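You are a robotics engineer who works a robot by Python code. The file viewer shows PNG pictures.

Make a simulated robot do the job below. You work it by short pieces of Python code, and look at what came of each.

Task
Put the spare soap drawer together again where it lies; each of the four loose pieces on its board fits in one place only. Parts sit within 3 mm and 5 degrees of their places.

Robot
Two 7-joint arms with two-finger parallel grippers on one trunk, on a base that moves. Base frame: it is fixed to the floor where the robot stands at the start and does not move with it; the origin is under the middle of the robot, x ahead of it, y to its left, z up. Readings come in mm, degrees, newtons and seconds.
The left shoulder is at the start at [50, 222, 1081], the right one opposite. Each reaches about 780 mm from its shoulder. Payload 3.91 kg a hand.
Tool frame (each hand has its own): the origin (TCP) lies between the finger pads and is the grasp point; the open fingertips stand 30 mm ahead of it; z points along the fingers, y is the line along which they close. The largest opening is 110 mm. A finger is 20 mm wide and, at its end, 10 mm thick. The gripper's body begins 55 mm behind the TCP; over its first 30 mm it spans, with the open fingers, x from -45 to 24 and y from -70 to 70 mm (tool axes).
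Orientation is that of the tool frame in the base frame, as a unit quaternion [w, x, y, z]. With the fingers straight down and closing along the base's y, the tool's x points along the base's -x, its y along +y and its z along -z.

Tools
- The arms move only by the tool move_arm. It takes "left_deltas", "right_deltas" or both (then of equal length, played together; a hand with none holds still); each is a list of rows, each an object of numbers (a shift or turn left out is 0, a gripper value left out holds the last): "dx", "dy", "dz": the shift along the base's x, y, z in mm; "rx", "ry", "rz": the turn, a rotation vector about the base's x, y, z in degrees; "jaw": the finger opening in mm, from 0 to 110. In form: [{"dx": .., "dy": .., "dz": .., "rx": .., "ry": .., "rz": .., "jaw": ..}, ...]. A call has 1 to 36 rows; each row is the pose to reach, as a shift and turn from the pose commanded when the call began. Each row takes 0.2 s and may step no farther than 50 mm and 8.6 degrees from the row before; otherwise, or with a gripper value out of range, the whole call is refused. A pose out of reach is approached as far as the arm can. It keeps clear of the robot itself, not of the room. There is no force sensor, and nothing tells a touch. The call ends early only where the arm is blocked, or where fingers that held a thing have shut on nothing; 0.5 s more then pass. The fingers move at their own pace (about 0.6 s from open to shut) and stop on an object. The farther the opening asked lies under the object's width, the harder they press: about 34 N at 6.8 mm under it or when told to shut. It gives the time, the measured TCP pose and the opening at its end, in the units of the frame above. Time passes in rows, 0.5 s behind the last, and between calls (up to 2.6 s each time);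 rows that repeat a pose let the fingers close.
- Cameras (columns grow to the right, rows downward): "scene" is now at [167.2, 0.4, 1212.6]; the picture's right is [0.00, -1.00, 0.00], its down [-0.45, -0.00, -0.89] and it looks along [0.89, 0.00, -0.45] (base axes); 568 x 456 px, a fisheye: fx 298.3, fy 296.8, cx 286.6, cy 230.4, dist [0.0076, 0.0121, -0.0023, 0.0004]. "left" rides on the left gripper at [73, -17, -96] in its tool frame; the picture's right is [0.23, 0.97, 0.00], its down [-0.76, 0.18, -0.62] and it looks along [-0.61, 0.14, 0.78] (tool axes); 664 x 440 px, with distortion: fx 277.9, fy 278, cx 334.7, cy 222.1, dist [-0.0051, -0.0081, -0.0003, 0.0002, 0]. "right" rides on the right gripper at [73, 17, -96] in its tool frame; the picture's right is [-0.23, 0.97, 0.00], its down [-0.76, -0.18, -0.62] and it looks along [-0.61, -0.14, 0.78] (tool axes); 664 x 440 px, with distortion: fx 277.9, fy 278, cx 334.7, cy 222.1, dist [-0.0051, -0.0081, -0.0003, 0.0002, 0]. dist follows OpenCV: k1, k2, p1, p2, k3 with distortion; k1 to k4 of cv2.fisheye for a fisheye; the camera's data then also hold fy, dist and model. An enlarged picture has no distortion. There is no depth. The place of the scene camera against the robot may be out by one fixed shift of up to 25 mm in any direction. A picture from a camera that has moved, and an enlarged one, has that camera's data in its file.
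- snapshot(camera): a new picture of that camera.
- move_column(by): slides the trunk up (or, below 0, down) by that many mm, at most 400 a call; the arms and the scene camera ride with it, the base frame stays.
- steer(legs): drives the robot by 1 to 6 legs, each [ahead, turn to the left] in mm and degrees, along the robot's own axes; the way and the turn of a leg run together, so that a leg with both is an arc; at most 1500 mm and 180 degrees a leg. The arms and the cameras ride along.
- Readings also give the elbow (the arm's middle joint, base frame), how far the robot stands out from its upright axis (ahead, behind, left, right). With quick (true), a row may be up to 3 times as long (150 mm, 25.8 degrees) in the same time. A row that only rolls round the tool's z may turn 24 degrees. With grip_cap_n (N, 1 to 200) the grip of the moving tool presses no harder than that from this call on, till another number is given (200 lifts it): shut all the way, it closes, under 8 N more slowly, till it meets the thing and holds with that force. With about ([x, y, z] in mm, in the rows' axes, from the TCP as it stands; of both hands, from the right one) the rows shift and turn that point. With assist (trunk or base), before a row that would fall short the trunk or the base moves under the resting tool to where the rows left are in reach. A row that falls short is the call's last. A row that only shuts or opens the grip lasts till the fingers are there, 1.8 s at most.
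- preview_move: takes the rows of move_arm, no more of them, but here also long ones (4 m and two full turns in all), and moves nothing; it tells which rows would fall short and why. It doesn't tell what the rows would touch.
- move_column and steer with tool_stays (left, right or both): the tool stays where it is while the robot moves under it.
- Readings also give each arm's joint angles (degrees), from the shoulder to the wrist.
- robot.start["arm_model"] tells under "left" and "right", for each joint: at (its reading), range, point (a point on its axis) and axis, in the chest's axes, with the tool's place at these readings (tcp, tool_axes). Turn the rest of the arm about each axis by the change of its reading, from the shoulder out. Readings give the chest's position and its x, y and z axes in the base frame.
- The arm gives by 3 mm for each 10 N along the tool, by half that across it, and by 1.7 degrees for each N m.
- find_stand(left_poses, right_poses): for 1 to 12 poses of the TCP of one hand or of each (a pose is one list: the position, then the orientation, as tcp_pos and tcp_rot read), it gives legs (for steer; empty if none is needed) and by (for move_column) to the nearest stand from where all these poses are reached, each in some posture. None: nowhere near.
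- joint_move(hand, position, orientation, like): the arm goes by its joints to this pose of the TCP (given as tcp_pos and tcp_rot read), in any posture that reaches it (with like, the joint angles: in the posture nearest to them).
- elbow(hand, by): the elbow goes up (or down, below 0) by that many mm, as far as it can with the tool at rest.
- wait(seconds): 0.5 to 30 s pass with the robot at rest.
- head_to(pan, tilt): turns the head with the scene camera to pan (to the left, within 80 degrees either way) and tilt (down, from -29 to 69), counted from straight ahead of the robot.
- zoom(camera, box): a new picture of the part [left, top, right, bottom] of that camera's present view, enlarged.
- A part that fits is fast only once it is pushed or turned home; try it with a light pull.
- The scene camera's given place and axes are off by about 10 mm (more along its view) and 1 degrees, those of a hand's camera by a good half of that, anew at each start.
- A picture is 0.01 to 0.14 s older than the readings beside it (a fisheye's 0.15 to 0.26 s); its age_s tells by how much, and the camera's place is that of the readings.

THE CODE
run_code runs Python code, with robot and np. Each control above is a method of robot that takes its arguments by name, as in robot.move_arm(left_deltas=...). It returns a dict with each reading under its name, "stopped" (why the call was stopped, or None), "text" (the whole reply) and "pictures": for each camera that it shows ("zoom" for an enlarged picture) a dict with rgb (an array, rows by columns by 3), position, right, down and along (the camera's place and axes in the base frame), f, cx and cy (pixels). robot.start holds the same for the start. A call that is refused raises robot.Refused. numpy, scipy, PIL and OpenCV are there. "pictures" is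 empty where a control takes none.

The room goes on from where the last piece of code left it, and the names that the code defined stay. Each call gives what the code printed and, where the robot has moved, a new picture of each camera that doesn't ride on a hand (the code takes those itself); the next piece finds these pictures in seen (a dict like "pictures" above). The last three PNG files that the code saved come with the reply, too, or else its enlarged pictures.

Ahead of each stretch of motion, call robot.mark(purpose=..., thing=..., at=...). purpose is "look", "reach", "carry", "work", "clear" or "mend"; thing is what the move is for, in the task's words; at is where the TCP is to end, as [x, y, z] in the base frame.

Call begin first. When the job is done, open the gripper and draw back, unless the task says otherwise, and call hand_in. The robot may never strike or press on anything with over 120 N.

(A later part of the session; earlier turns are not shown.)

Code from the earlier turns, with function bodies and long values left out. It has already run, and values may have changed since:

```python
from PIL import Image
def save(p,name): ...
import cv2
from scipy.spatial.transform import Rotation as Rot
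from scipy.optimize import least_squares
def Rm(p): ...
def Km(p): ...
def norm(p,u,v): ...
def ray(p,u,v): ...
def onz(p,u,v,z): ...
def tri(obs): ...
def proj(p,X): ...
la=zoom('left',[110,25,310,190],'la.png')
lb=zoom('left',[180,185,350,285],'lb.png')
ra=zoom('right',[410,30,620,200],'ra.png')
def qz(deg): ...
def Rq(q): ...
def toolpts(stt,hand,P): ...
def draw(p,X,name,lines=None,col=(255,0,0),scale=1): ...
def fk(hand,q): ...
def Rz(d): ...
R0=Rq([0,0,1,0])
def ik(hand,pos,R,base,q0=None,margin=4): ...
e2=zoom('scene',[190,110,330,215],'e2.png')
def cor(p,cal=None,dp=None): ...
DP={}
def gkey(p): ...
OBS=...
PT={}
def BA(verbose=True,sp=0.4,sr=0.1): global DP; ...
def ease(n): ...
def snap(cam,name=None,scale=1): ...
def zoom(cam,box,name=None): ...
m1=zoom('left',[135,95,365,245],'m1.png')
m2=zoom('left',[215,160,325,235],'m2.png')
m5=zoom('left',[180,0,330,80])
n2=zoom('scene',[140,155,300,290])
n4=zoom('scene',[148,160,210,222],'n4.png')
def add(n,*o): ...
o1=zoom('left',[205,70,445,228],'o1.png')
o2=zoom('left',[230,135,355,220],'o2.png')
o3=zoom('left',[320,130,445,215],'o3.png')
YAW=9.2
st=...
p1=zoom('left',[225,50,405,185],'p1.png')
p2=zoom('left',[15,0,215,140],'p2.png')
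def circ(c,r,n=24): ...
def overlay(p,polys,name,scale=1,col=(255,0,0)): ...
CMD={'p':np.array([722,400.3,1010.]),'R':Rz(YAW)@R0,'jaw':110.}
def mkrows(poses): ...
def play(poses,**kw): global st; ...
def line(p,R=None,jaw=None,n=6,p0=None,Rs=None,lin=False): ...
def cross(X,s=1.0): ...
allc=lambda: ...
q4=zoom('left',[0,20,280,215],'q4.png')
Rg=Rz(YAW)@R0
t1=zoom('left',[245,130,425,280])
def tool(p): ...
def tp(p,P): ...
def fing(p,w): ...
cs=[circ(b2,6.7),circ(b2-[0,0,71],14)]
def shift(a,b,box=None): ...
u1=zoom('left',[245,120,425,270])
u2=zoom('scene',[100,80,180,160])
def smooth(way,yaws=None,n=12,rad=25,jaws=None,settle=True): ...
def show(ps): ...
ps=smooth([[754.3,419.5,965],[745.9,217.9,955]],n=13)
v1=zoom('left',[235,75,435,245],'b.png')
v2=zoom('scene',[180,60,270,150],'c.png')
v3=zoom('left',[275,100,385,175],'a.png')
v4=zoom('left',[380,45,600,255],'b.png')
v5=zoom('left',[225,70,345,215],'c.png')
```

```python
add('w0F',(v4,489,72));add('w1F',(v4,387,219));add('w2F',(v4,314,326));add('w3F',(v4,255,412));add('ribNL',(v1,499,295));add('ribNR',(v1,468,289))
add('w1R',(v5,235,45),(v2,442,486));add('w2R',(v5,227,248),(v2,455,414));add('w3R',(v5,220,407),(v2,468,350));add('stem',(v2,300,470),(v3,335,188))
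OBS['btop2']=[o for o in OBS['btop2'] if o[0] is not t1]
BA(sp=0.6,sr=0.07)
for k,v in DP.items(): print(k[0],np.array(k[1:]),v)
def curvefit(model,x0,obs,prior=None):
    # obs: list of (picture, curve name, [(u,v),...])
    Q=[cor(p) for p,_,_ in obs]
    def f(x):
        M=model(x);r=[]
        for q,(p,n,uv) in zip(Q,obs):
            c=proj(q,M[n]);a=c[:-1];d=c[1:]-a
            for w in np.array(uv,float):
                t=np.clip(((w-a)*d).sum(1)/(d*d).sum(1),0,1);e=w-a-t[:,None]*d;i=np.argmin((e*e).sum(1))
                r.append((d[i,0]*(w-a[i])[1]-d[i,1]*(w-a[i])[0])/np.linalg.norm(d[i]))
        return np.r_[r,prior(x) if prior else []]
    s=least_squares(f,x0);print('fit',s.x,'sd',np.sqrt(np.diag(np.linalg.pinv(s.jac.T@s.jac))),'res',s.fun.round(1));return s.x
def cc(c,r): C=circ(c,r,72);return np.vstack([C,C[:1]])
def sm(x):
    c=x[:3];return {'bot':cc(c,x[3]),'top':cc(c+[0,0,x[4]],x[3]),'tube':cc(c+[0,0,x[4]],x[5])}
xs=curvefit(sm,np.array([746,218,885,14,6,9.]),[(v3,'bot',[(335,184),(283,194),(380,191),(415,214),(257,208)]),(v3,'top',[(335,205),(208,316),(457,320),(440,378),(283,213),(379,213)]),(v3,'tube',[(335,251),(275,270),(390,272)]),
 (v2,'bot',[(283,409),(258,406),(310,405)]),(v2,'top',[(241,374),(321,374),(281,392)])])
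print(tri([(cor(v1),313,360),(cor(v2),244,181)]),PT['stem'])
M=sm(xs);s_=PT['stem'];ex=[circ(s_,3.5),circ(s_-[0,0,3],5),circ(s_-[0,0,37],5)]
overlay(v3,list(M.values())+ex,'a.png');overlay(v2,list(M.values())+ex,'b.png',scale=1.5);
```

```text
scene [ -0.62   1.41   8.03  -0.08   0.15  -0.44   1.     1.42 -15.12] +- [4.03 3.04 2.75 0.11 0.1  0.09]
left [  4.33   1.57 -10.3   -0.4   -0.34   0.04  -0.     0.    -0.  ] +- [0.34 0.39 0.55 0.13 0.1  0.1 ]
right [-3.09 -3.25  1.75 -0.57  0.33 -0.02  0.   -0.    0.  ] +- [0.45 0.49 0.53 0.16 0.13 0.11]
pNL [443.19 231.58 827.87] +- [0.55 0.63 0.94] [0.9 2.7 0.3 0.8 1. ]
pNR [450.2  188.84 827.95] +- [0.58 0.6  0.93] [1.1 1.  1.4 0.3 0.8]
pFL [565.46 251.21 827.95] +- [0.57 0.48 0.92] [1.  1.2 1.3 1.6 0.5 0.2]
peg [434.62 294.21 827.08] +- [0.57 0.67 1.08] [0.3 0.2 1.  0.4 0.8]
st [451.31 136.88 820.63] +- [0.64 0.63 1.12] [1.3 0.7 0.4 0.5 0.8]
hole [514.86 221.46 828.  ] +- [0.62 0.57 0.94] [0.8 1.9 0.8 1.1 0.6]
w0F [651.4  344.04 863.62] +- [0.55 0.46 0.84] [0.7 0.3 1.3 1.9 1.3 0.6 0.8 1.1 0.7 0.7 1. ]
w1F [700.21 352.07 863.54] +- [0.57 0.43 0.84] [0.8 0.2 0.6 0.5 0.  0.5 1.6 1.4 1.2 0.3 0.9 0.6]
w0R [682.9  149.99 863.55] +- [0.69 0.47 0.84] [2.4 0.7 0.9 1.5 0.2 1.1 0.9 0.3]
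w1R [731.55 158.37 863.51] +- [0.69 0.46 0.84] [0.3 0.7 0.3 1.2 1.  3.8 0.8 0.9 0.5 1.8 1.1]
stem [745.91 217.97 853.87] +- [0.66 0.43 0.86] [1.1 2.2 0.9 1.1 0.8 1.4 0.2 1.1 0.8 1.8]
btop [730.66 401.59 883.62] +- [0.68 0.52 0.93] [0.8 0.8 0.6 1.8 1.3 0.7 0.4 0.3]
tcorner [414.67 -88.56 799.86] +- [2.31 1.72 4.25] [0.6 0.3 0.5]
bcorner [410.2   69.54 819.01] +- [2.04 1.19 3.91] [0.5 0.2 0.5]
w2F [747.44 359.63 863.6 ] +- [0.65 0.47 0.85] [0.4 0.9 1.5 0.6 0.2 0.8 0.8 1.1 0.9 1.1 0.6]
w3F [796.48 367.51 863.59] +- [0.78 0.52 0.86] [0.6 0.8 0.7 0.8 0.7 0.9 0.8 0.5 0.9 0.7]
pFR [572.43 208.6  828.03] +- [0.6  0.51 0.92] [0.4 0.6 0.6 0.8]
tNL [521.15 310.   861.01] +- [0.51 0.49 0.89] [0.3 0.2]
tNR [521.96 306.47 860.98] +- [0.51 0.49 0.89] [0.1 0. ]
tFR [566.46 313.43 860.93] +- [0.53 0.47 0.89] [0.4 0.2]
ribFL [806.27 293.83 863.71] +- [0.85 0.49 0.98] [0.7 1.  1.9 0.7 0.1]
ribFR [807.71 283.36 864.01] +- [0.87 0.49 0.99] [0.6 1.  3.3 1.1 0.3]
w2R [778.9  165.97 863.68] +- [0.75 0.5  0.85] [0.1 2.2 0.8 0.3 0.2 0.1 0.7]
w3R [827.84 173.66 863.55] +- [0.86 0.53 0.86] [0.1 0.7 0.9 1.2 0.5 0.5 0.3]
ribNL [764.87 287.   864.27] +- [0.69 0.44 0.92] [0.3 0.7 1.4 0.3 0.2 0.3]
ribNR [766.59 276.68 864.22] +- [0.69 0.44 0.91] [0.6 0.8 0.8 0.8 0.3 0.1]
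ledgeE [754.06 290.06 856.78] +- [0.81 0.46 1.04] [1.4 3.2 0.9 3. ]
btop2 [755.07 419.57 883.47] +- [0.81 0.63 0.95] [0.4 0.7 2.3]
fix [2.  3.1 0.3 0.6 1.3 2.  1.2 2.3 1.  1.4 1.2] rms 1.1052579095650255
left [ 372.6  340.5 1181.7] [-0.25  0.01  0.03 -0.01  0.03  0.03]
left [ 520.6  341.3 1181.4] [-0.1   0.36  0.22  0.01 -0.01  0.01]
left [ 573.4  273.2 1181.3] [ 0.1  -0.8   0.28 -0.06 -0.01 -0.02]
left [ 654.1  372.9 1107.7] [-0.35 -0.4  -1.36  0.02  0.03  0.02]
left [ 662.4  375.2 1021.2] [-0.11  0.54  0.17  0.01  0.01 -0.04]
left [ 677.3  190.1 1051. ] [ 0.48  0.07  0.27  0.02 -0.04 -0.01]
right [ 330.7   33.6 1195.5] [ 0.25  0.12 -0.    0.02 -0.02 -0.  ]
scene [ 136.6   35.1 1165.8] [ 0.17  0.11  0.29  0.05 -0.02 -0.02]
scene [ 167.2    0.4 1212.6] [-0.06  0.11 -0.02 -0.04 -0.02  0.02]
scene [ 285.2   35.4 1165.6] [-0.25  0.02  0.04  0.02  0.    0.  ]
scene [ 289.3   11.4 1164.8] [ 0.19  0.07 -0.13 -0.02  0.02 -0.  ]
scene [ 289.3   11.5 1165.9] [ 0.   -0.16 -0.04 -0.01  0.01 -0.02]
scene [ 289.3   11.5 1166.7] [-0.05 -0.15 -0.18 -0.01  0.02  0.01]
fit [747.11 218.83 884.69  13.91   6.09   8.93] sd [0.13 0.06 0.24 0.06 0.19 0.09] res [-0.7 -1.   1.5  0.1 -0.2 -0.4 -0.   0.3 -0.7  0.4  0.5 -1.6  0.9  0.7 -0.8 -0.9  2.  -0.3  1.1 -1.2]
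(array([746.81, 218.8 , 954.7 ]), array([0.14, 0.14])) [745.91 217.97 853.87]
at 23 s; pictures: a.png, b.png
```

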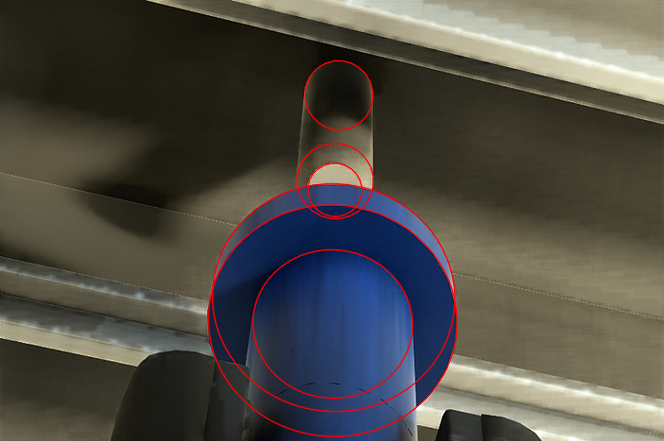

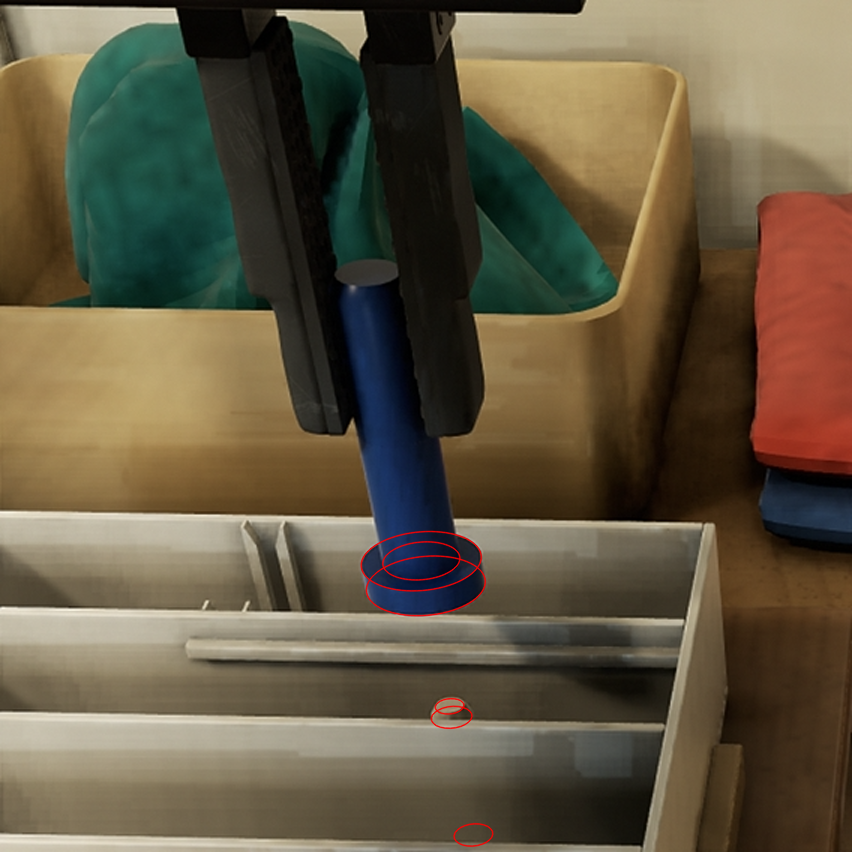

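```python
X,Y=744.9,217.2
r=play([([X+.4,Y+.3,950],Rg,None)]+[([X,Y,z],Rg,None) for z in (940,930,924,919,915,914)])
def chk_siphon(zb,names=('a.png','b.png')):
    a=zoom('left',[235,95,435,245]);b=zoom('scene',[185,75,265,155])
    s_=PT['stem'];c=np.array([s_[0],s_[1],zb])
    P=[circ(c,14),circ(c+[0,0,6],14),circ(c+[0,0,70],6.9)]+[cross(PT[n]) for n in ('w1R','w2R','w3R','ribNL','ribNR')]
    overlay(a,P,names[0],scale=1.3);overlay(b,P,names[1],scale=1.3);print('tool',tool(a)[0]);return a,b
w1,w2=chk_siphon(843.7)
```

```text
t 24.2 cmd [744.9 217.2 914. ] meas [745.4, 216.9, 913.5] err [ 0.5 -0.3 -0.5] rot err [-0.13  0.22 -0.02] w 16.7 q [90.0, 43.4, -85.4, 66.8, 88.3, -94.4, 42.4] chest [149.1, 0.2, 1081.6]
tool [745.96 218.26 912.87]
at 24 s; pictures: scene, a.png, b.png
```

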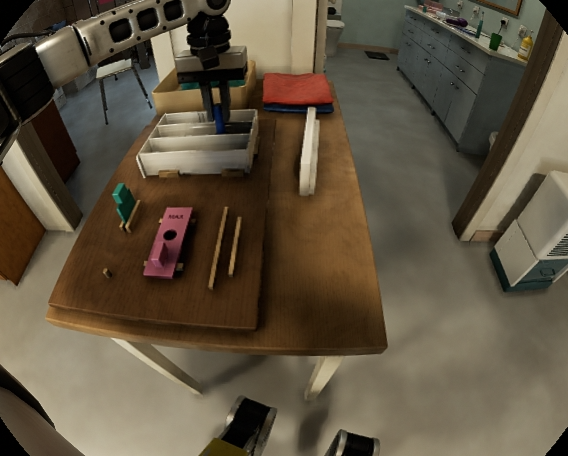

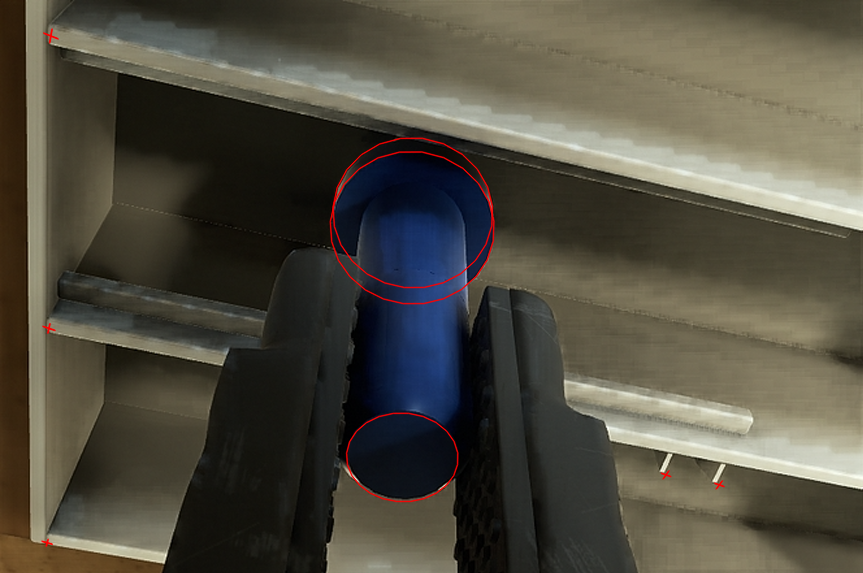

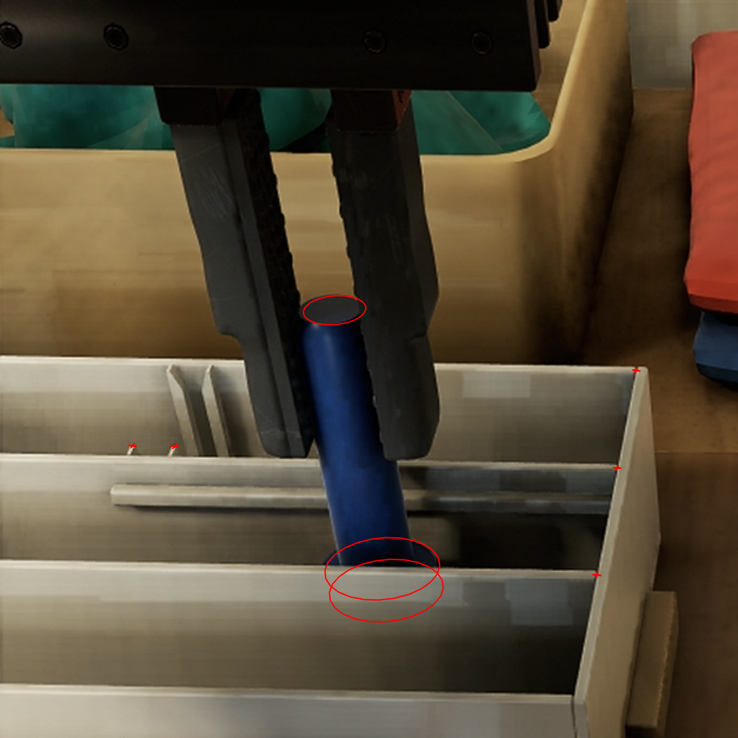

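```python
robot.mark(purpose='work',thing='press the blue siphon cap home on its stem',at=[X,Y,882])
r=play([([X,Y,z],Rg,None) for z in (908,900,893,889,886,883.5,882,881.8)])
w3,w4=chk_siphon(816.9)
```

```text
t 25.9 cmd [744.9 217.2 881.8] meas [743.0, 217.0, 887.6] err [-1.9 -0.2  5.8] rot err [-0.01  0.11 -0.02] w 16.7 q [87.1, 43.4, -85.4, 67.0, 87.2, -91.7, 42.4] chest [148.0, -1.3, 1080.9]
tool [745.57 218.02 888.77]
at 26 s; pictures: scene, a.png, b.png
```

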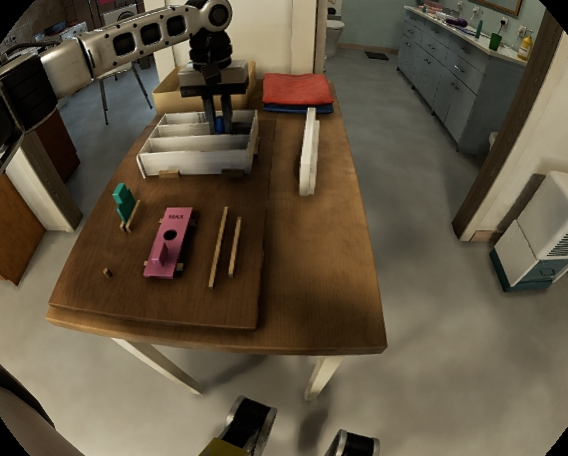

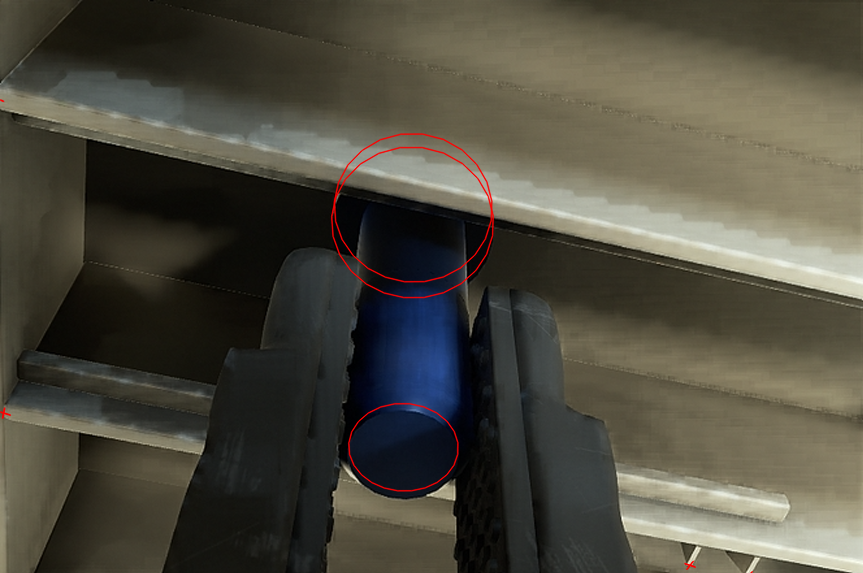

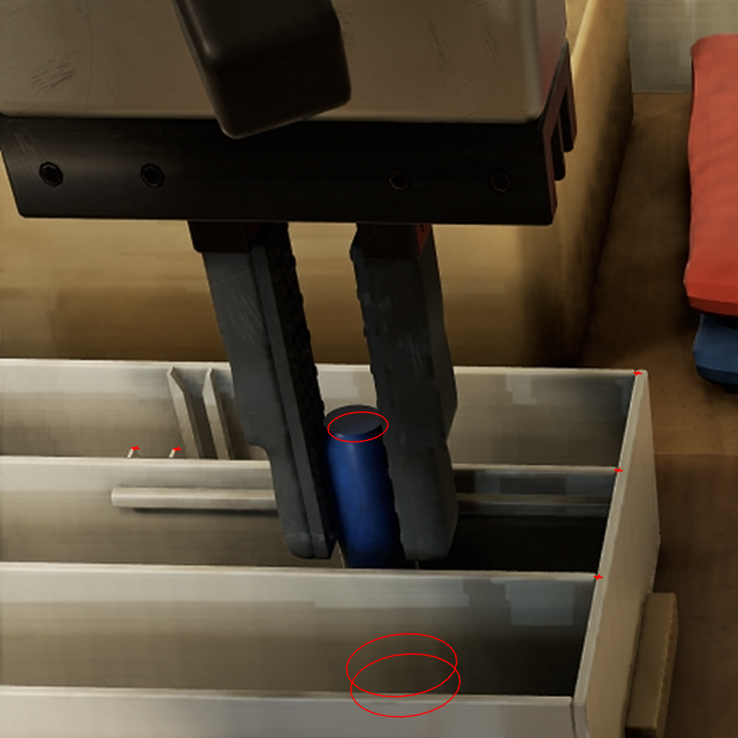

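```python
print('floor mid rear',tri([(cor(v5),264,174),(cor(p2),245,199),(cor(o2),135,186)]))
print('floor far rear',tri([(cor(v5),254,321),(cor(p2),291,353),(cor(o2),181,327),(cor(q4),78,262)]))
print('floor mid front',tri([(cor(v4),276,268),(cor(o3),349,149),(cor(p1),224,181),(cor(m2),567,152)]))
print('floor far front',tri([(cor(v4),228,350),(cor(o3),348,299),(cor(p1),208,324),(cor(m2),564,298)]))
print('flange foot',tri([(cor(n4),430,96),(cor(m1),524,69),(cor(lb),470,104),(cor(o1),511,26)]))
print('top',tri([(cor(w3),402/1.3,455/1.3),(cor(w4),356/1.3,420/1.3)]))
```

```text
floor mid rear (array([778.03, 164.97, 816.17]), array([0.27, 0.15, 0.25]))
floor far rear (array([827.05, 172.87, 816.03]), array([0.09, 0.36, 0.25, 0.39]))
floor mid front (array([744.33, 356.49, 822.25]), array([0.46, 1.62, 1.76, 0.53]))
floor far front (array([792.01, 364.03, 822.68]), array([0.51, 1.94, 1.84, 0.94]))
flange foot (array([641.2 , 346.62, 814.36]), array([0.09, 0.23, 0.29, 0.33]))
top (array([745.83, 217.92, 888.46]), array([0.06, 0.06]))
at 26 s; pictures: none, as the robot has not moved
```

```python
robot.mark(purpose='work',thing='press the blue siphon cap home on its stem',at=[X,Y,878])
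r=play([([X,Y,z],Rg,None) for z in (880.5,879,878,877.8)])
w5,w6=chk_siphon(816.1)
```

```text
t 26.8 cmd [744.9 217.2 877.8] meas [743.0, 217.0, 887.6] err [-1.9 -0.2  9.8] rot err [ 0.    0.   -0.02] w 16.7 q [87.1, 43.4, -85.3, 66.9, 87.1, -91.7, 42.4] chest [147.6, -1.4, 1080.9]
tool [745.5  217.96 888.8 ]
at 27 s; pictures: scene, a.png, b.png
```

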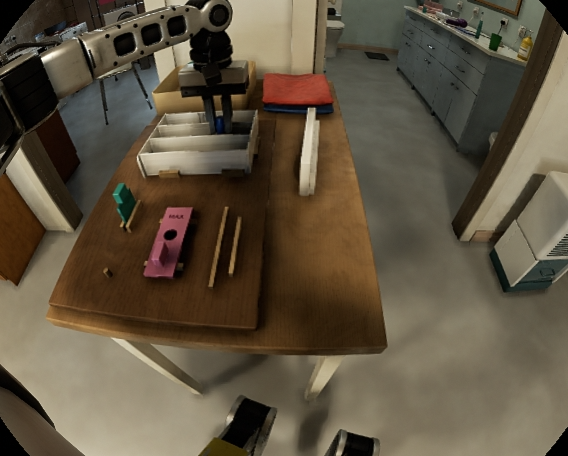

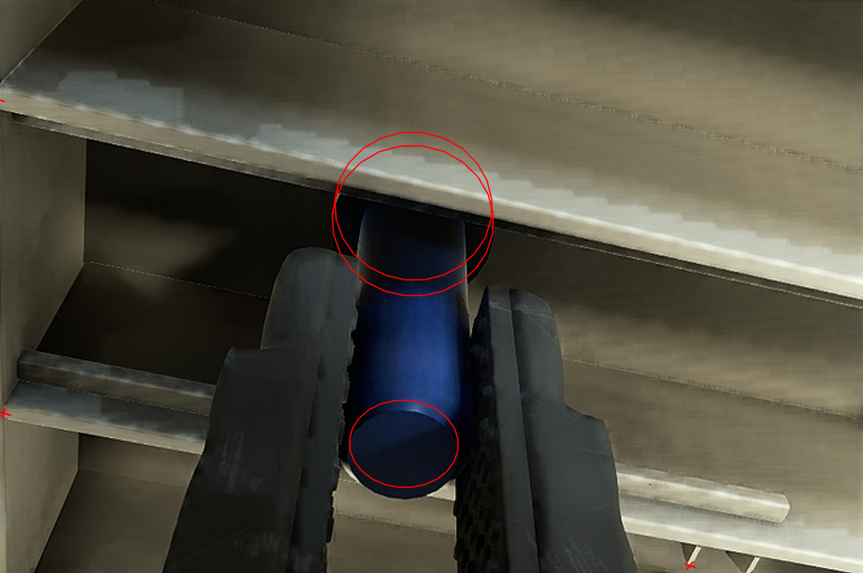

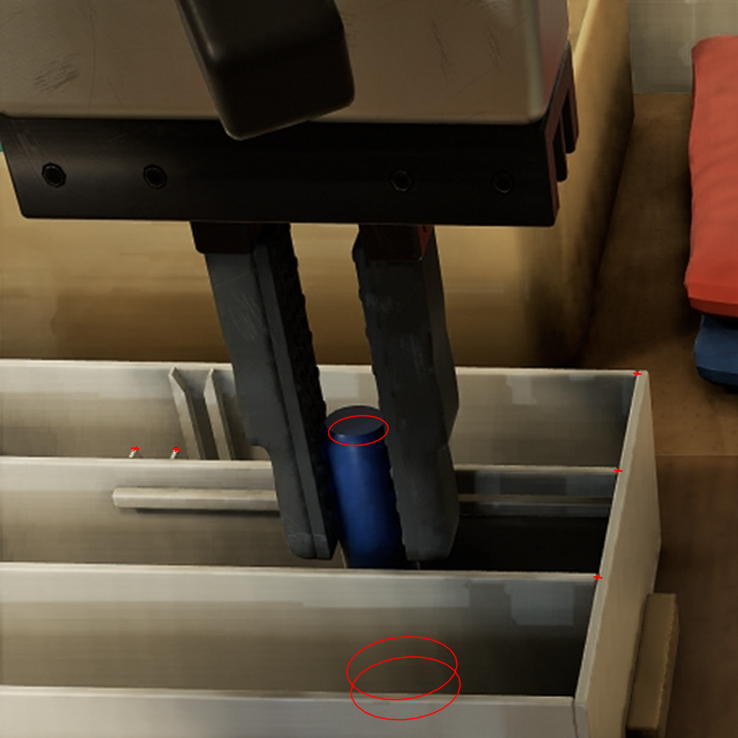

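```python
robot.mark(purpose='work',thing='light pull on the blue siphon cap to check it holds',at=[X,Y,890.5])
r=play([([X,Y,z],Rg,None) for z in (883,887.5,889.7,890.4,890.5)])
w7,w8=chk_siphon(818.4)
def ncc(a,b,box,m=40):
    A=cv2.cvtColor(a['rgb'],cv2.COLOR_RGB2GRAY).astype(np.float32);B=cv2.cvtColor(b['rgb'],cv2.COLOR_RGB2GRAY).astype(np.float32)
    T=A[box[1]:box[3],box[0]:box[2]];x0=max(0,box[0]-m);y0=max(0,box[1]-m);S=B[y0:box[3]+m,x0:box[2]+m]
    c=cv2.matchTemplate(S,T,cv2.TM_CCOEFF_NORMED);iy,ix=np.unravel_index(c.argmax(),c.shape)
    def sub(v,i): return 0 if i==0 or i==len(v)-1 else 0.5*(v[i-1]-v[i+1])/(v[i-1]-2*v[i]+v[i+1])
    return np.array([ix+sub(c[iy],ix)+x0-box[0],iy+sub(c[:,ix],iy)+y0-box[1],c.max()])
print('hand: drawer',ncc(w5,w7,[540,360,630,425]),'siphon',ncc(w5,w7,[270,270,350,370]))
print('scene: drawer',ncc(w6,w8,[70,265,200,400]),'siphon',ncc(w6,w8,[250,300,298,350]),'hand',ncc(w6,w8,[280,110,410,200]))
```

```text
t 28.1 cmd [744.9 217.2 890.5] meas [745.5, 216.6, 889.8] err [ 0.6 -0.6 -0.7] rot err [-0.24  0.1  -0.02] w 16.7 q [87.9, 43.6, -86.5, 67.4, 88.0, -91.3, 42.7] chest [148.4, -1.0, 1082.3]
tool [745.72 217.69 890.67]
hand: drawer [ 1.88 -0.12  0.98] siphon [ 0.01 -0.03  1.  ]
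scene: drawer [-1.24 -1.06  0.99] siphon [-1.23 -1.74  0.99] hand [-1.36 -2.6   1.  ]
at 28 s; pictures: scene, a.png, b.png
```

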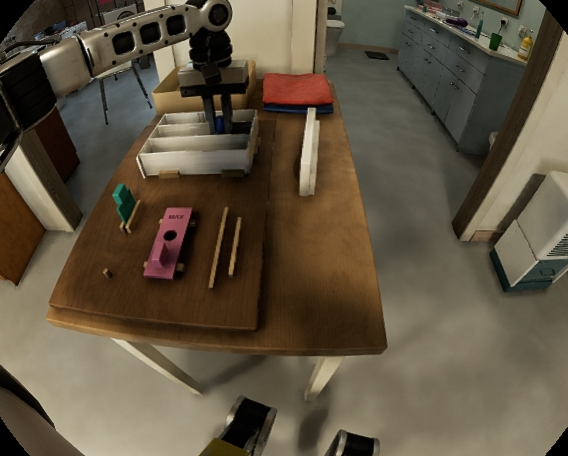

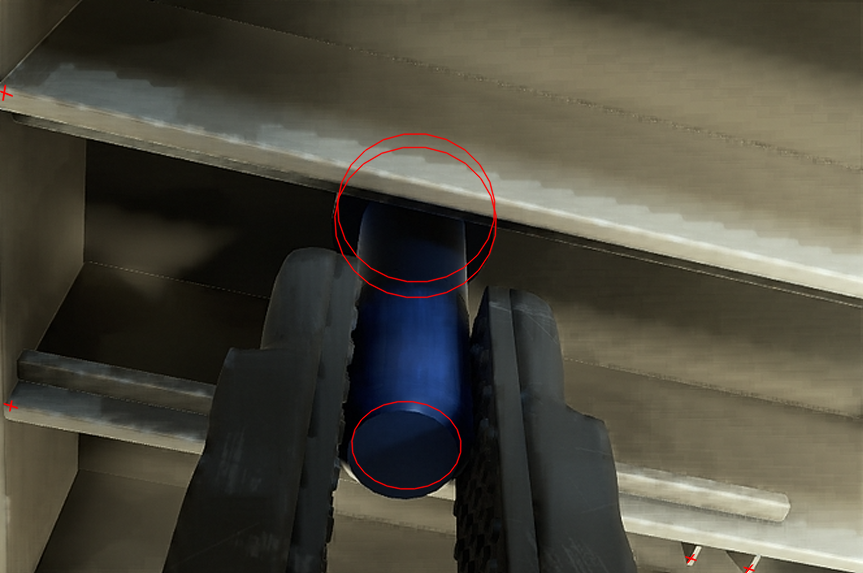

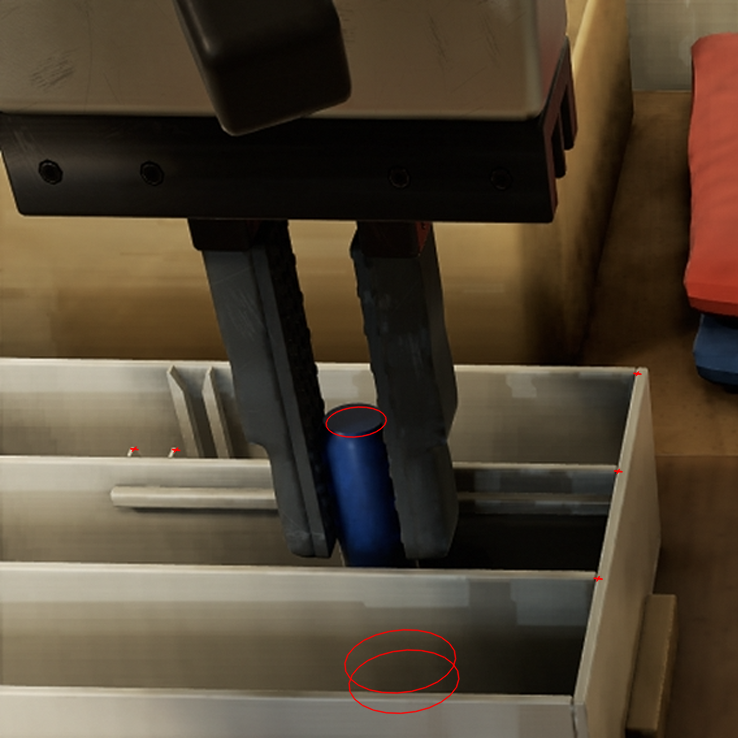

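```python
def box(c,size,yaw):
    R=Rz(yaw);sx,sy,sz=np.array(size)/2
    T=lambda P:np.array(P)@R.T+np.array(c)
    out=[T([[-sx,-sy,z],[sx,-sy,z],[sx,sy,z],[-sx,sy,z]]) for z in (-sz,sz)]
    out+=[T([[x,y,-sz],[x,y,sz]]) for x in (-sx,sx) for y in (-sy,sy)]
    return out
print(tri([(cor(la),324,160),(cor(n2),259,341),(cor(ra),307,200),(cor(e2),268,336)]))
print(tri([(cor(m5),508,168),(cor(n4),237,146),(cor(la),517,386),(cor(ra),535,322)]))
U=Rz(YAW)[:,0];V=Rz(YAW)[:,1];Z=np.array([0,0,1.])
pn=(PT['pNL']+PT['pNR'])/2
kb=box(pn+U*32+Z*9,[30,14,18],YAW)
ims=[overlay(p,kb,None) for p in (la,ra)]
Image.fromarray(np.hstack([i[:,200:460] for i in ims])).resize((1040,882),Image.BICUBIC).save('a.png')
k1=zoom('scene',[130,200,215,290]);overlay(k1,kb,'b.png',scale=1.3)
ps=[([X,Y,888.6],Rg,None),([X,Y,888.6],Rg,36),([X,Y,945],Rg,None),([480,215,925],Rg,None),([478,215,860],Rg,None)]
print(robot.preview_move(left_deltas=mkrows(ps))['text'])
```

```text
(array([473.68, 215.44, 845.85]), array([0.29, 0.71, 0.93, 0.49]))
(array([543.7 , 311.91, 880.83]), array([0.29, 0.64, 0.75, 0.42]))
every row is in reach
at 28 s; pictures: scene, a.png, b.png
```

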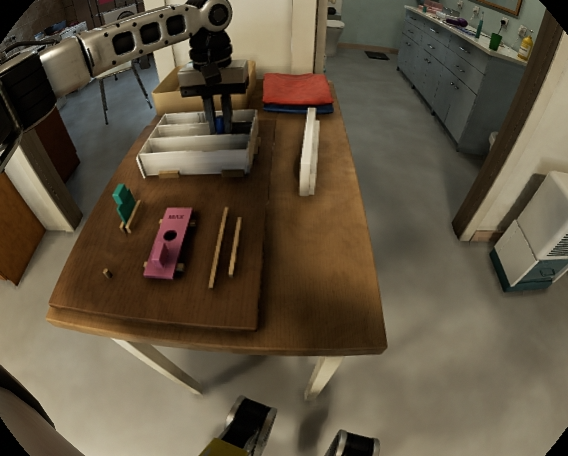

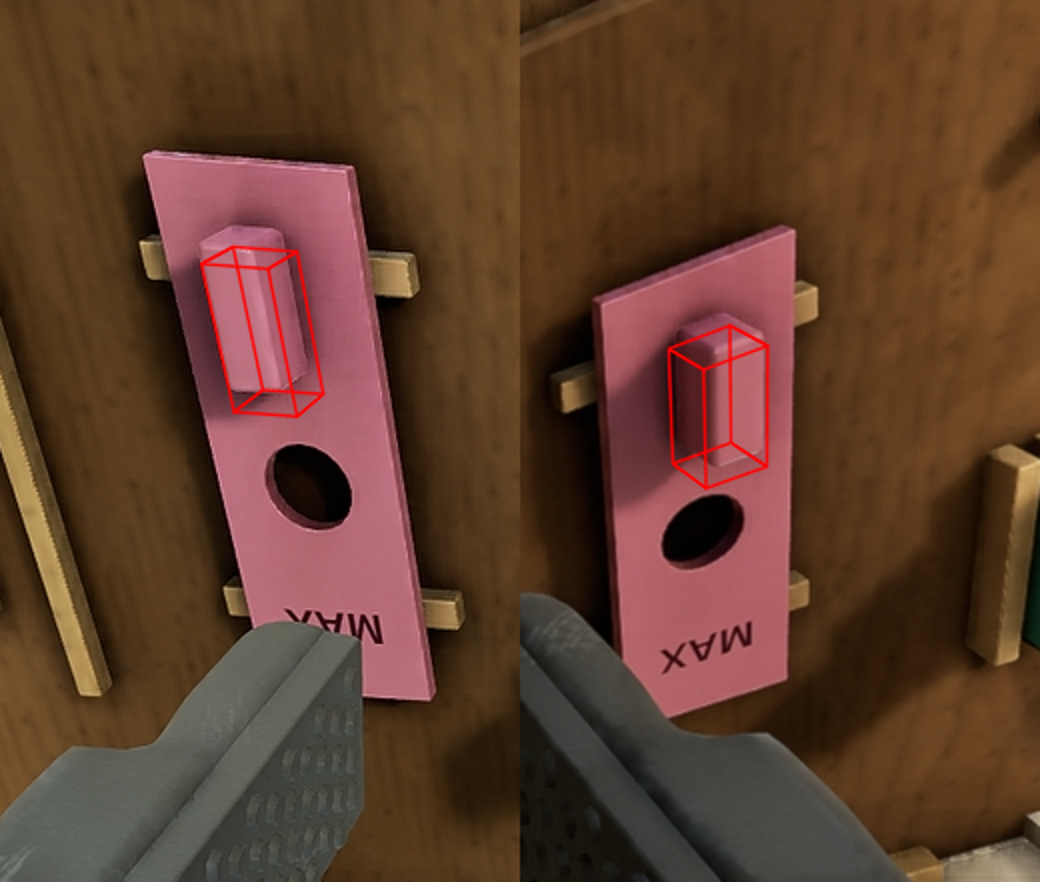

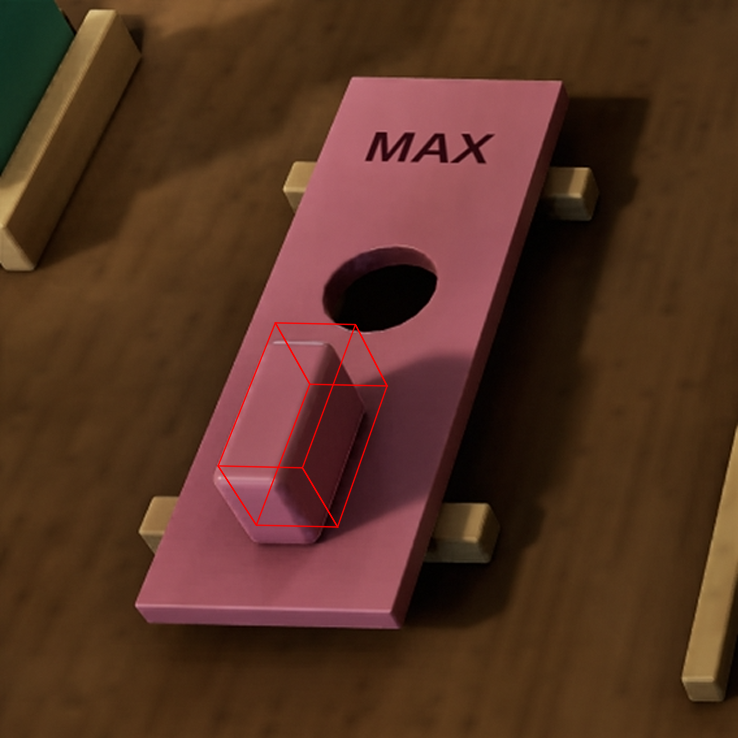

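```python
robot.mark(purpose='clear',thing='blue siphon cap',at=[X,Y,887.8])
r=play([([X,Y,888.2],Rg,None),([X,Y,887.8],Rg,None),([X,Y,887.8],Rg,40)])
robot.mark(purpose='reach',thing='pink MAX plate',at=[477.8,215.3,860.5])
ps=smooth([[X,Y,945],[490,215.4,935],[477.8,215.3,895]],n=15,rad=22);show(ps)
r=play(ps)
k0=snap('left','a.png',1.5);k2=zoom('left',[215,80,455,260]);k3=zoom('scene',[90,90,330,300])
kb=box(pn+U*27.5+Z*9,[30,12,18],YAW)
overlay(k2,kb+[cross(PT[n]) for n in ('pNL','pNR','pFL','pFR','hole')],'b.png',scale=1.5);overlay(k3,allc(),'c.png',scale=1.6);print(tool(k2)[0])
```

```text
t 29.0 cmd [744.9 217.2 887.8] meas [745.0, 216.5, 889.2] err [ 0.1 -0.7  1.4] rot err [-0.12  0.11 -0.02] w 39.8 q [87.7, 43.5, -86.5, 67.2, 87.8, -91.1, 42.7] chest [148.2, -1.2, 1082.3]
[744.9 217.2 892.5] 4.7 0.0 None
[744.9 217.2 899.8] 7.3 0.0 None
[744.9 217.2 912.5] 12.6 0.0 None
[743.  217.2 932.1] 19.7 0.0 None
[719.2 217.  943.6] 26.4 0.0 None
[684.1 216.8 942.6] 35.1 0.0 None
[643.7 216.5 941. ] 40.4 0.0 None
[601.1 216.2 939.4] 42.7 0.0 None
[559.6 215.9 937.7] 41.5 0.0 None
[522.6 215.6 936.3] 37.0 0.0 None
[494.1 215.4 930.2] 29.2 0.0 None
[483.2 215.3 912.7] 20.6 0.0 None
[479.6 215.3 900.9] 12.3 0.0 None
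[478.1 215.3 895.9] 5.2 0.0 None
[477.8 215.3 895. ] 0.9 0.0 None
t 32.4 cmd [477.8 215.3 895. ] meas [476.5, 214.8, 893.6] err [-1.3 -0.5 -1.4] rot err [-0.12  0.11 -0.02] w 39.8 q [88.2, 78.4, -87.0, 139.3, 90.8, -91.0, 79.9] chest [149.2, 0.4, 1078.8]
[477.29 214.89 893.56]
at 32 s; pictures: scene, a.png, b.png, c.png
```

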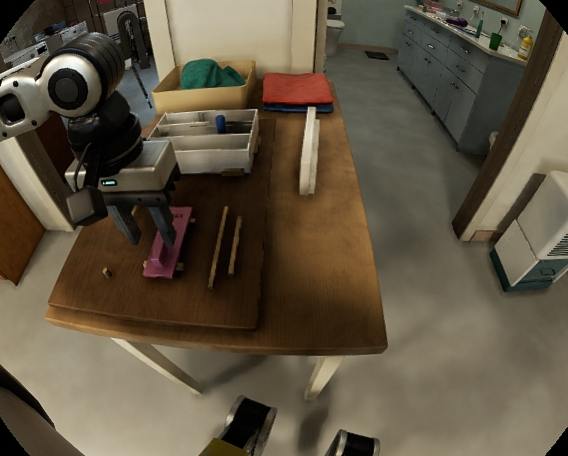

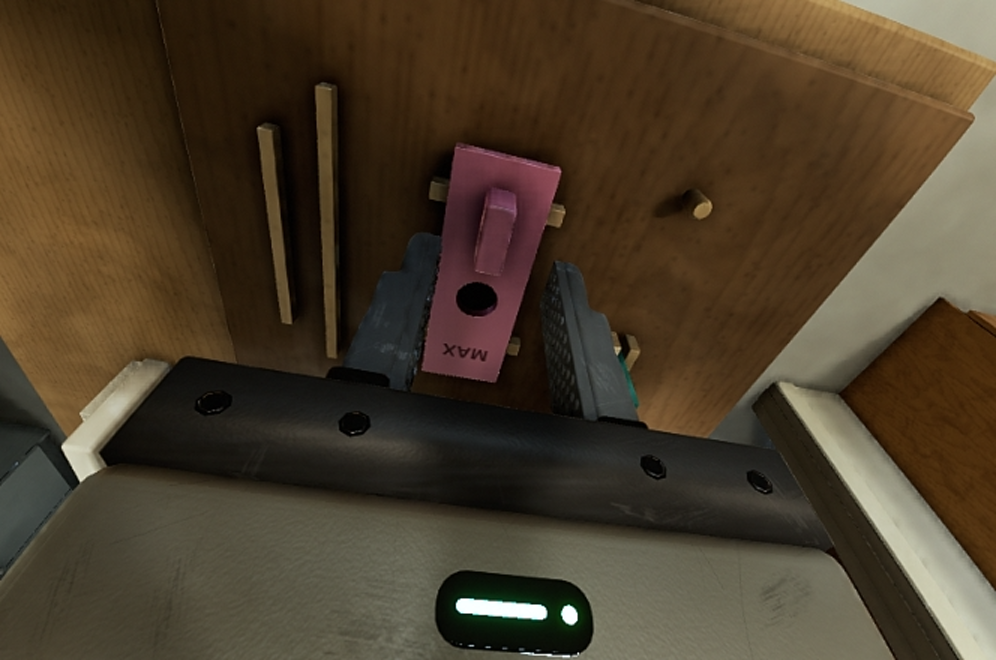

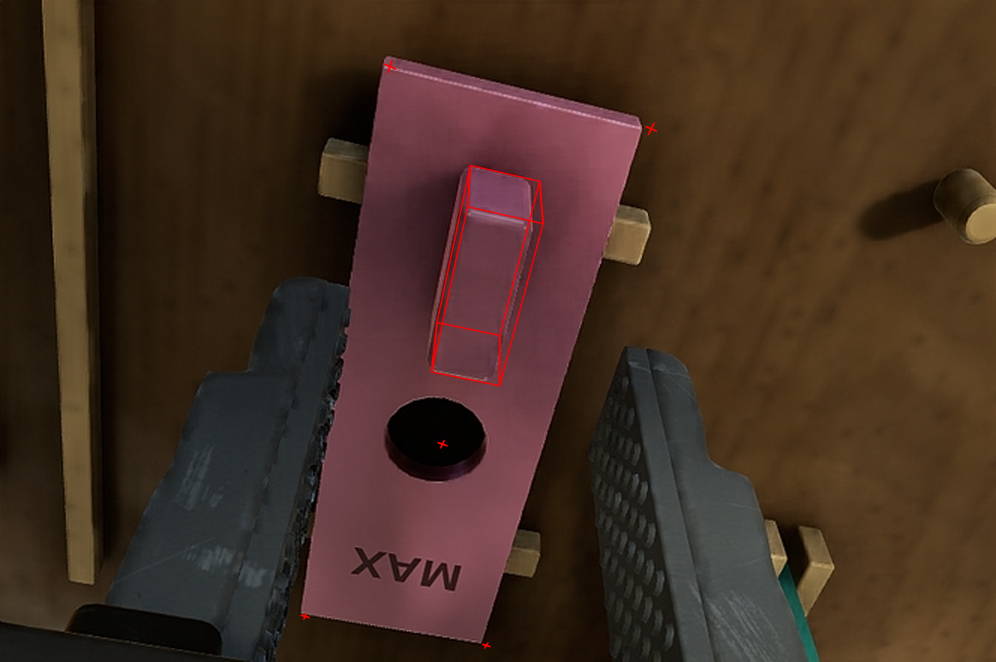

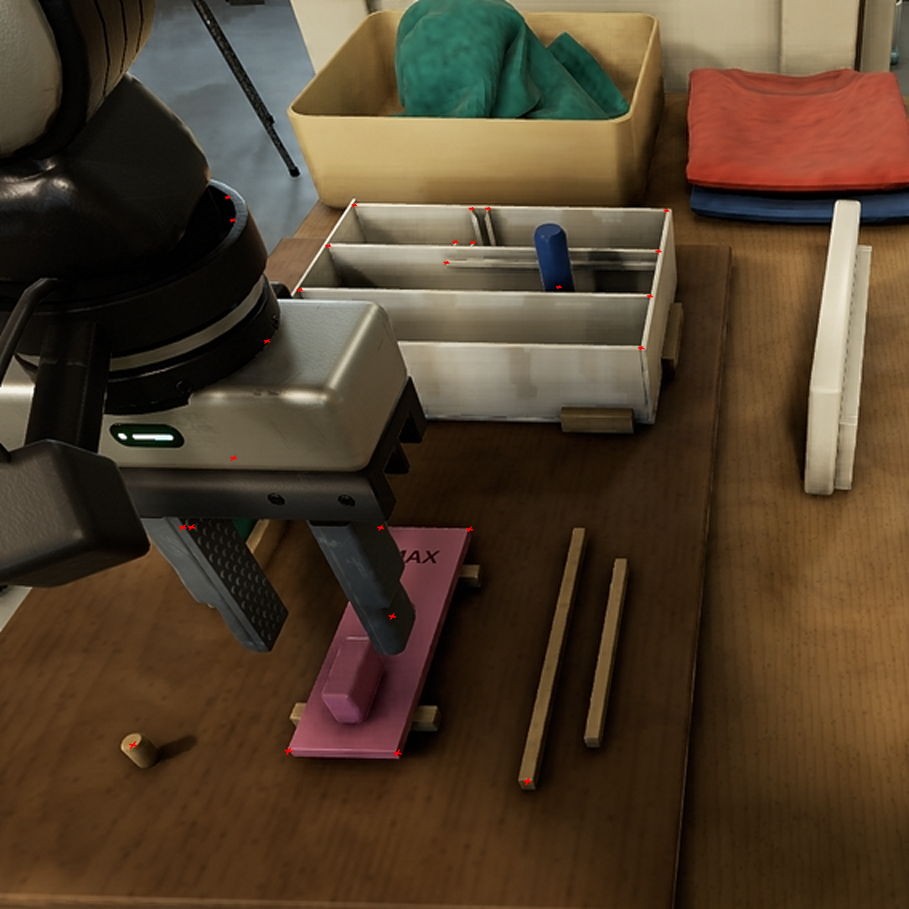

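```python
def us(u,v,s): return ((u+0.5)/s-0.5,(v+0.5)/s-0.5)
add('pNL',(k2,*us(642,128,1.5)),(k1,*us(135,604,1.3)));add('pNR',(k2,*us(384,65,1.5)),(k1,*us(394,609,1.3)));add('pFL',(k2,*us(483,643,1.5)),(k1,*us(353,77,1.3)));add('pFR',(k2,*us(302,614,1.5)),(k1,*us(563,81,1.3)))
add('hole',(k2,*us(436,440,1.5)),(k1,*us(380,288,1.3)));add('peg',(k2,*us(980,222,1.5)))
import io,contextlib
def BAq(names,**kw):
    b=io.StringIO()
    with contextlib.redirect_stdout(b): BA(sp=0.6,sr=0.07)
    for l in b.getvalue().splitlines():
        if l.split()[0] in list(names)+['scene','left','fix']: print(l)
BAq(['pNL','pNR','pFL','pFR','hole','stem','peg'])
def toolc(p):
    t,R=tool(p);d=DP.get(gkey(p),np.zeros(6));Rd=Rot.from_rotvec(np.radians(d[3:])).as_matrix()
    return np.array(p['position'])+d[:3]+Rd@(t-p['position']),Rd@R
print(toolc(k2)[0])
pn=(PT['pNL']+PT['pNR'])/2;print(pn+U*31.5)
r=play([([477.9,215,z],Rg,30) for z in (889,878,868,862.5,861,860.8)])
k4=zoom('left',[215,100,455,280]);k5=zoom('scene',[120,195,215,290])
kb=box(pn+U*27.5+Z*9,[30,12,18],YAW)
overlay(k4,kb+[cross(PT[n]) for n in ('pNL','pNR','pFL','pFR','hole')],'b.png',scale=1.3);overlay(k5,kb+fing(k4,30),'c.png',scale=1.3);print(tool(k4)[0])
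```

```text
scene [  1.56   3.2    9.04  -0.02   0.1   -0.48   0.82   2.71 -13.66] +- [3.73 2.82 2.57 0.1  0.1  0.08]
left [  4.27   1.6  -10.38  -0.39  -0.31   0.01  -0.    -0.     0.  ] +- [0.34 0.37 0.55 0.12 0.1  0.09]
pNL [443.44 231.16 827.4 ] +- [0.47 0.51 0.84] [1.1 3.  0.4 0.9 0.7 0.6 0.9]
pNR [450.45 188.43 827.45] +- [0.49 0.49 0.84] [1.2 0.9 1.4 0.2 0.6 1.1 1.3]
pFL [565.6  251.01 827.44] +- [0.54 0.42 0.82] [1.1 1.1 1.6 1.3 0.4 0.3 1.  0.8]
peg [435.18 294.09 826.06] +- [0.52 0.61 0.98] [0.7 0.9 1.5 0.7 0.5 2.1]
hole [514.85 221.04 827.51] +- [0.54 0.46 0.84] [1.  1.9 1.2 0.8 0.4 0.8 0.6]
stem [746.18 217.87 853.65] +- [0.65 0.42 0.8 ] [1.1 2.1 0.9 1.1 0.8 1.4 0.3 1.1 0.8 1.8]
pFR [572.55 208.44 827.54] +- [0.57 0.43 0.82] [0.5 1.1 0.2 1.  0.7 1. ]
fix [1.7 3.4 0.1 0.5 1.6 1.4 1.5 2.  0.8 1.4 1.1] rms 1.1202076941754269
[476.82 215.41 894.12]
[478.04 214.83 827.42]
t 33.7 cmd [477.9 215.  860.8] meas [476.8, 213.9, 861.8] err [-1.1 -1.1  1. ] rot err [-0.11 -0.01 -0.02] w 29.7 q [83.3, 78.1, -90.0, 138.9, 84.2, -86.7, 80.0] chest [149.2, 0.5, 1078.8]
[477.05 214.87 862.11]
at 34 s; pictures: scene, b.png, c.png
```

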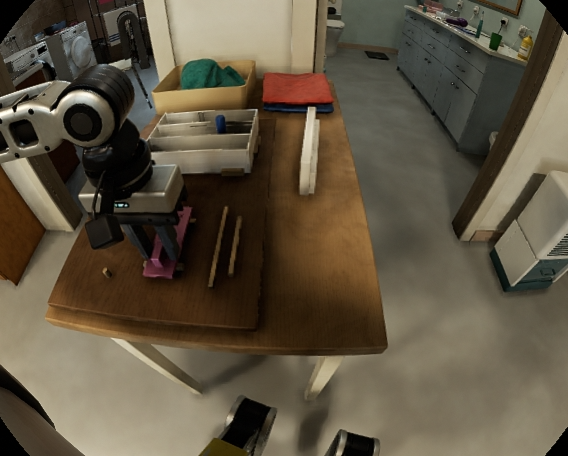

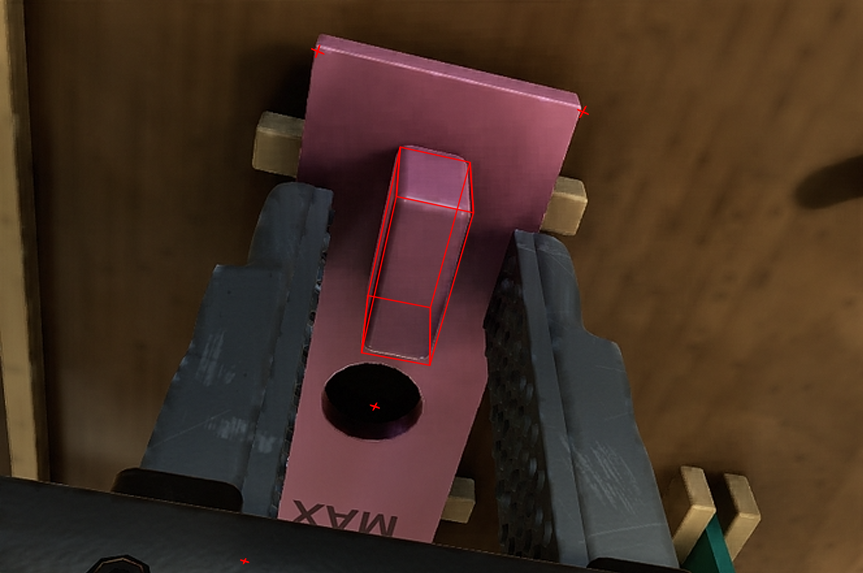

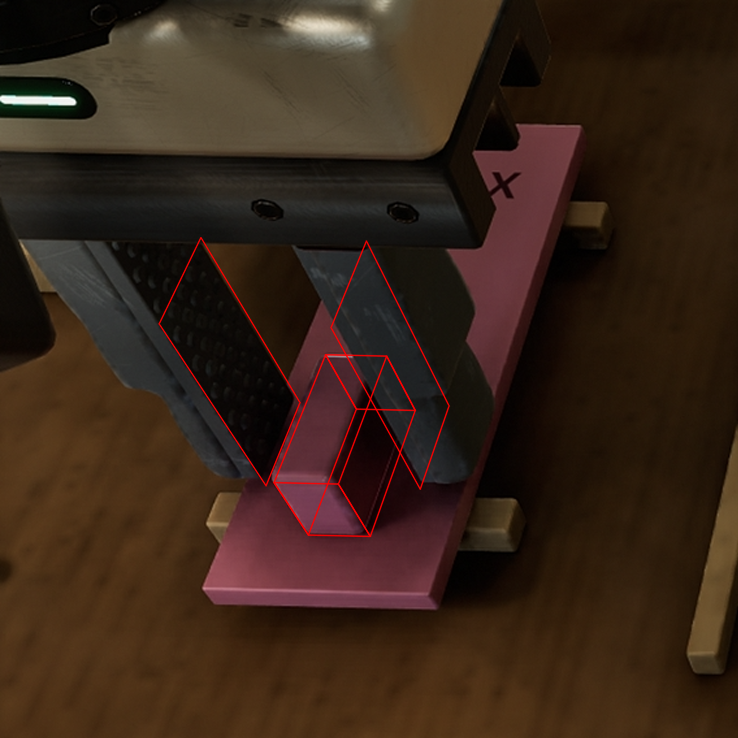

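```python
r=play([([478,215,858.7],Rg,22),([478,215,858.7],Rg,0)])
k6=zoom('left',[215,100,455,280],'a.png')
assert 9<r['left_width']<14
Rp=Rz(YAW-90)@R0
robot.mark(purpose='carry',thing='pink MAX plate over the siphon into the middle compartment',at=[740,255.6,894])
ps=smooth([[480,215.3,950],[740,255.6,940]],yaws=(Rp,0.12,1.0),n=18,rad=45);show(ps)
print(robot.preview_move(left_deltas=mkrows(ps))['text'])
```

```text
t 34.4 cmd [478.  215.  858.7] meas [478.0, 215.5, 861.0] err [0.  0.5 2.3] rot err [-0.11 -0.01 -0.02] w 10.8 q [83.1, 78.0, -90.1, 138.7, 84.0, -86.6, 79.8] chest [149.1, 0.4, 1078.8]
[478.1 215.  862.5] 3.8 0.0 None
[478.2 215.  867.7] 5.2 0.0 None
[478.4 215.1 876. ] 8.3 2.9 None
[478.7 215.1 888.7] 12.7 3.7 None
[479.2 215.2 906.6] 18.0 4.3 None
[486.3 216.3 928.5] 23.0 5.1 None
[509.4 219.9 943.7] 27.9 6.0 None
[541.  224.8 947.5] 32.2 6.9 None
[575.2 230.1 946.3] 34.7 7.5 None
[609.9 235.4 945. ] 35.1 7.9 None
[642.9 240.6 943.7] 33.5 7.9 None
[672.6 245.1 942.6] 30.0 7.6 None
[697.2 249.  941.6] 25.0 7.0 None
[716.1 251.9 940.9] 19.1 6.2 None
[729.  253.9 940.4] 13.0 5.3 None
[736.3 255.  940.1] 7.5 4.4 None
[739.4 255.5 940. ] 3.1 3.8 None
[740.  255.6 940. ] 0.6 3.5 None
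every row is in reach
at 34 s; pictures: scene, a.png
```

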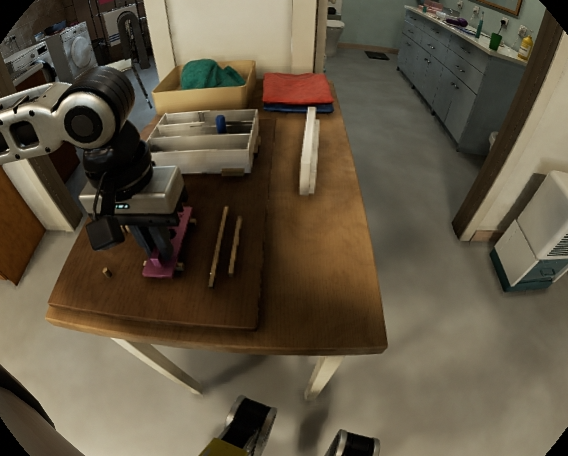

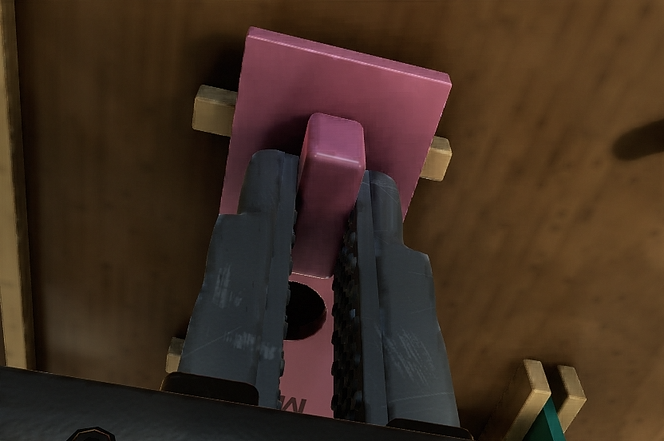

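```python
ps=smooth([[480,215.3,950],[740,255.6,938]],yaws=(Rp,0.10,0.94),n=19,rad=45)
r=play(ps)
j0=snap('left','a.png',1.5);j1=zoom('left',[215,100,455,280],'b.png');j2=zoom('scene',[165,70,265,170],'c.png');print(tool(j1)[0])
print(ncc(k6,j1,[305,108,368,165]))
```

```text
t 38.6 cmd [740.  255.6 938. ] meas [740.9, 257.0, 939.3] err [0.9 1.4 1.3] rot err [0.06 0.25 0.21] w 10.8 q [93.6, 47.7, -85.9, 66.9, 89.6, -97.4, -51.5] chest [148.2, -0.4, 1077.2]
[742.08 257.19 938.29]
[-11.25   1.68   0.58]
at 39 s; pictures: scene, a.png, b.png, c.png
```

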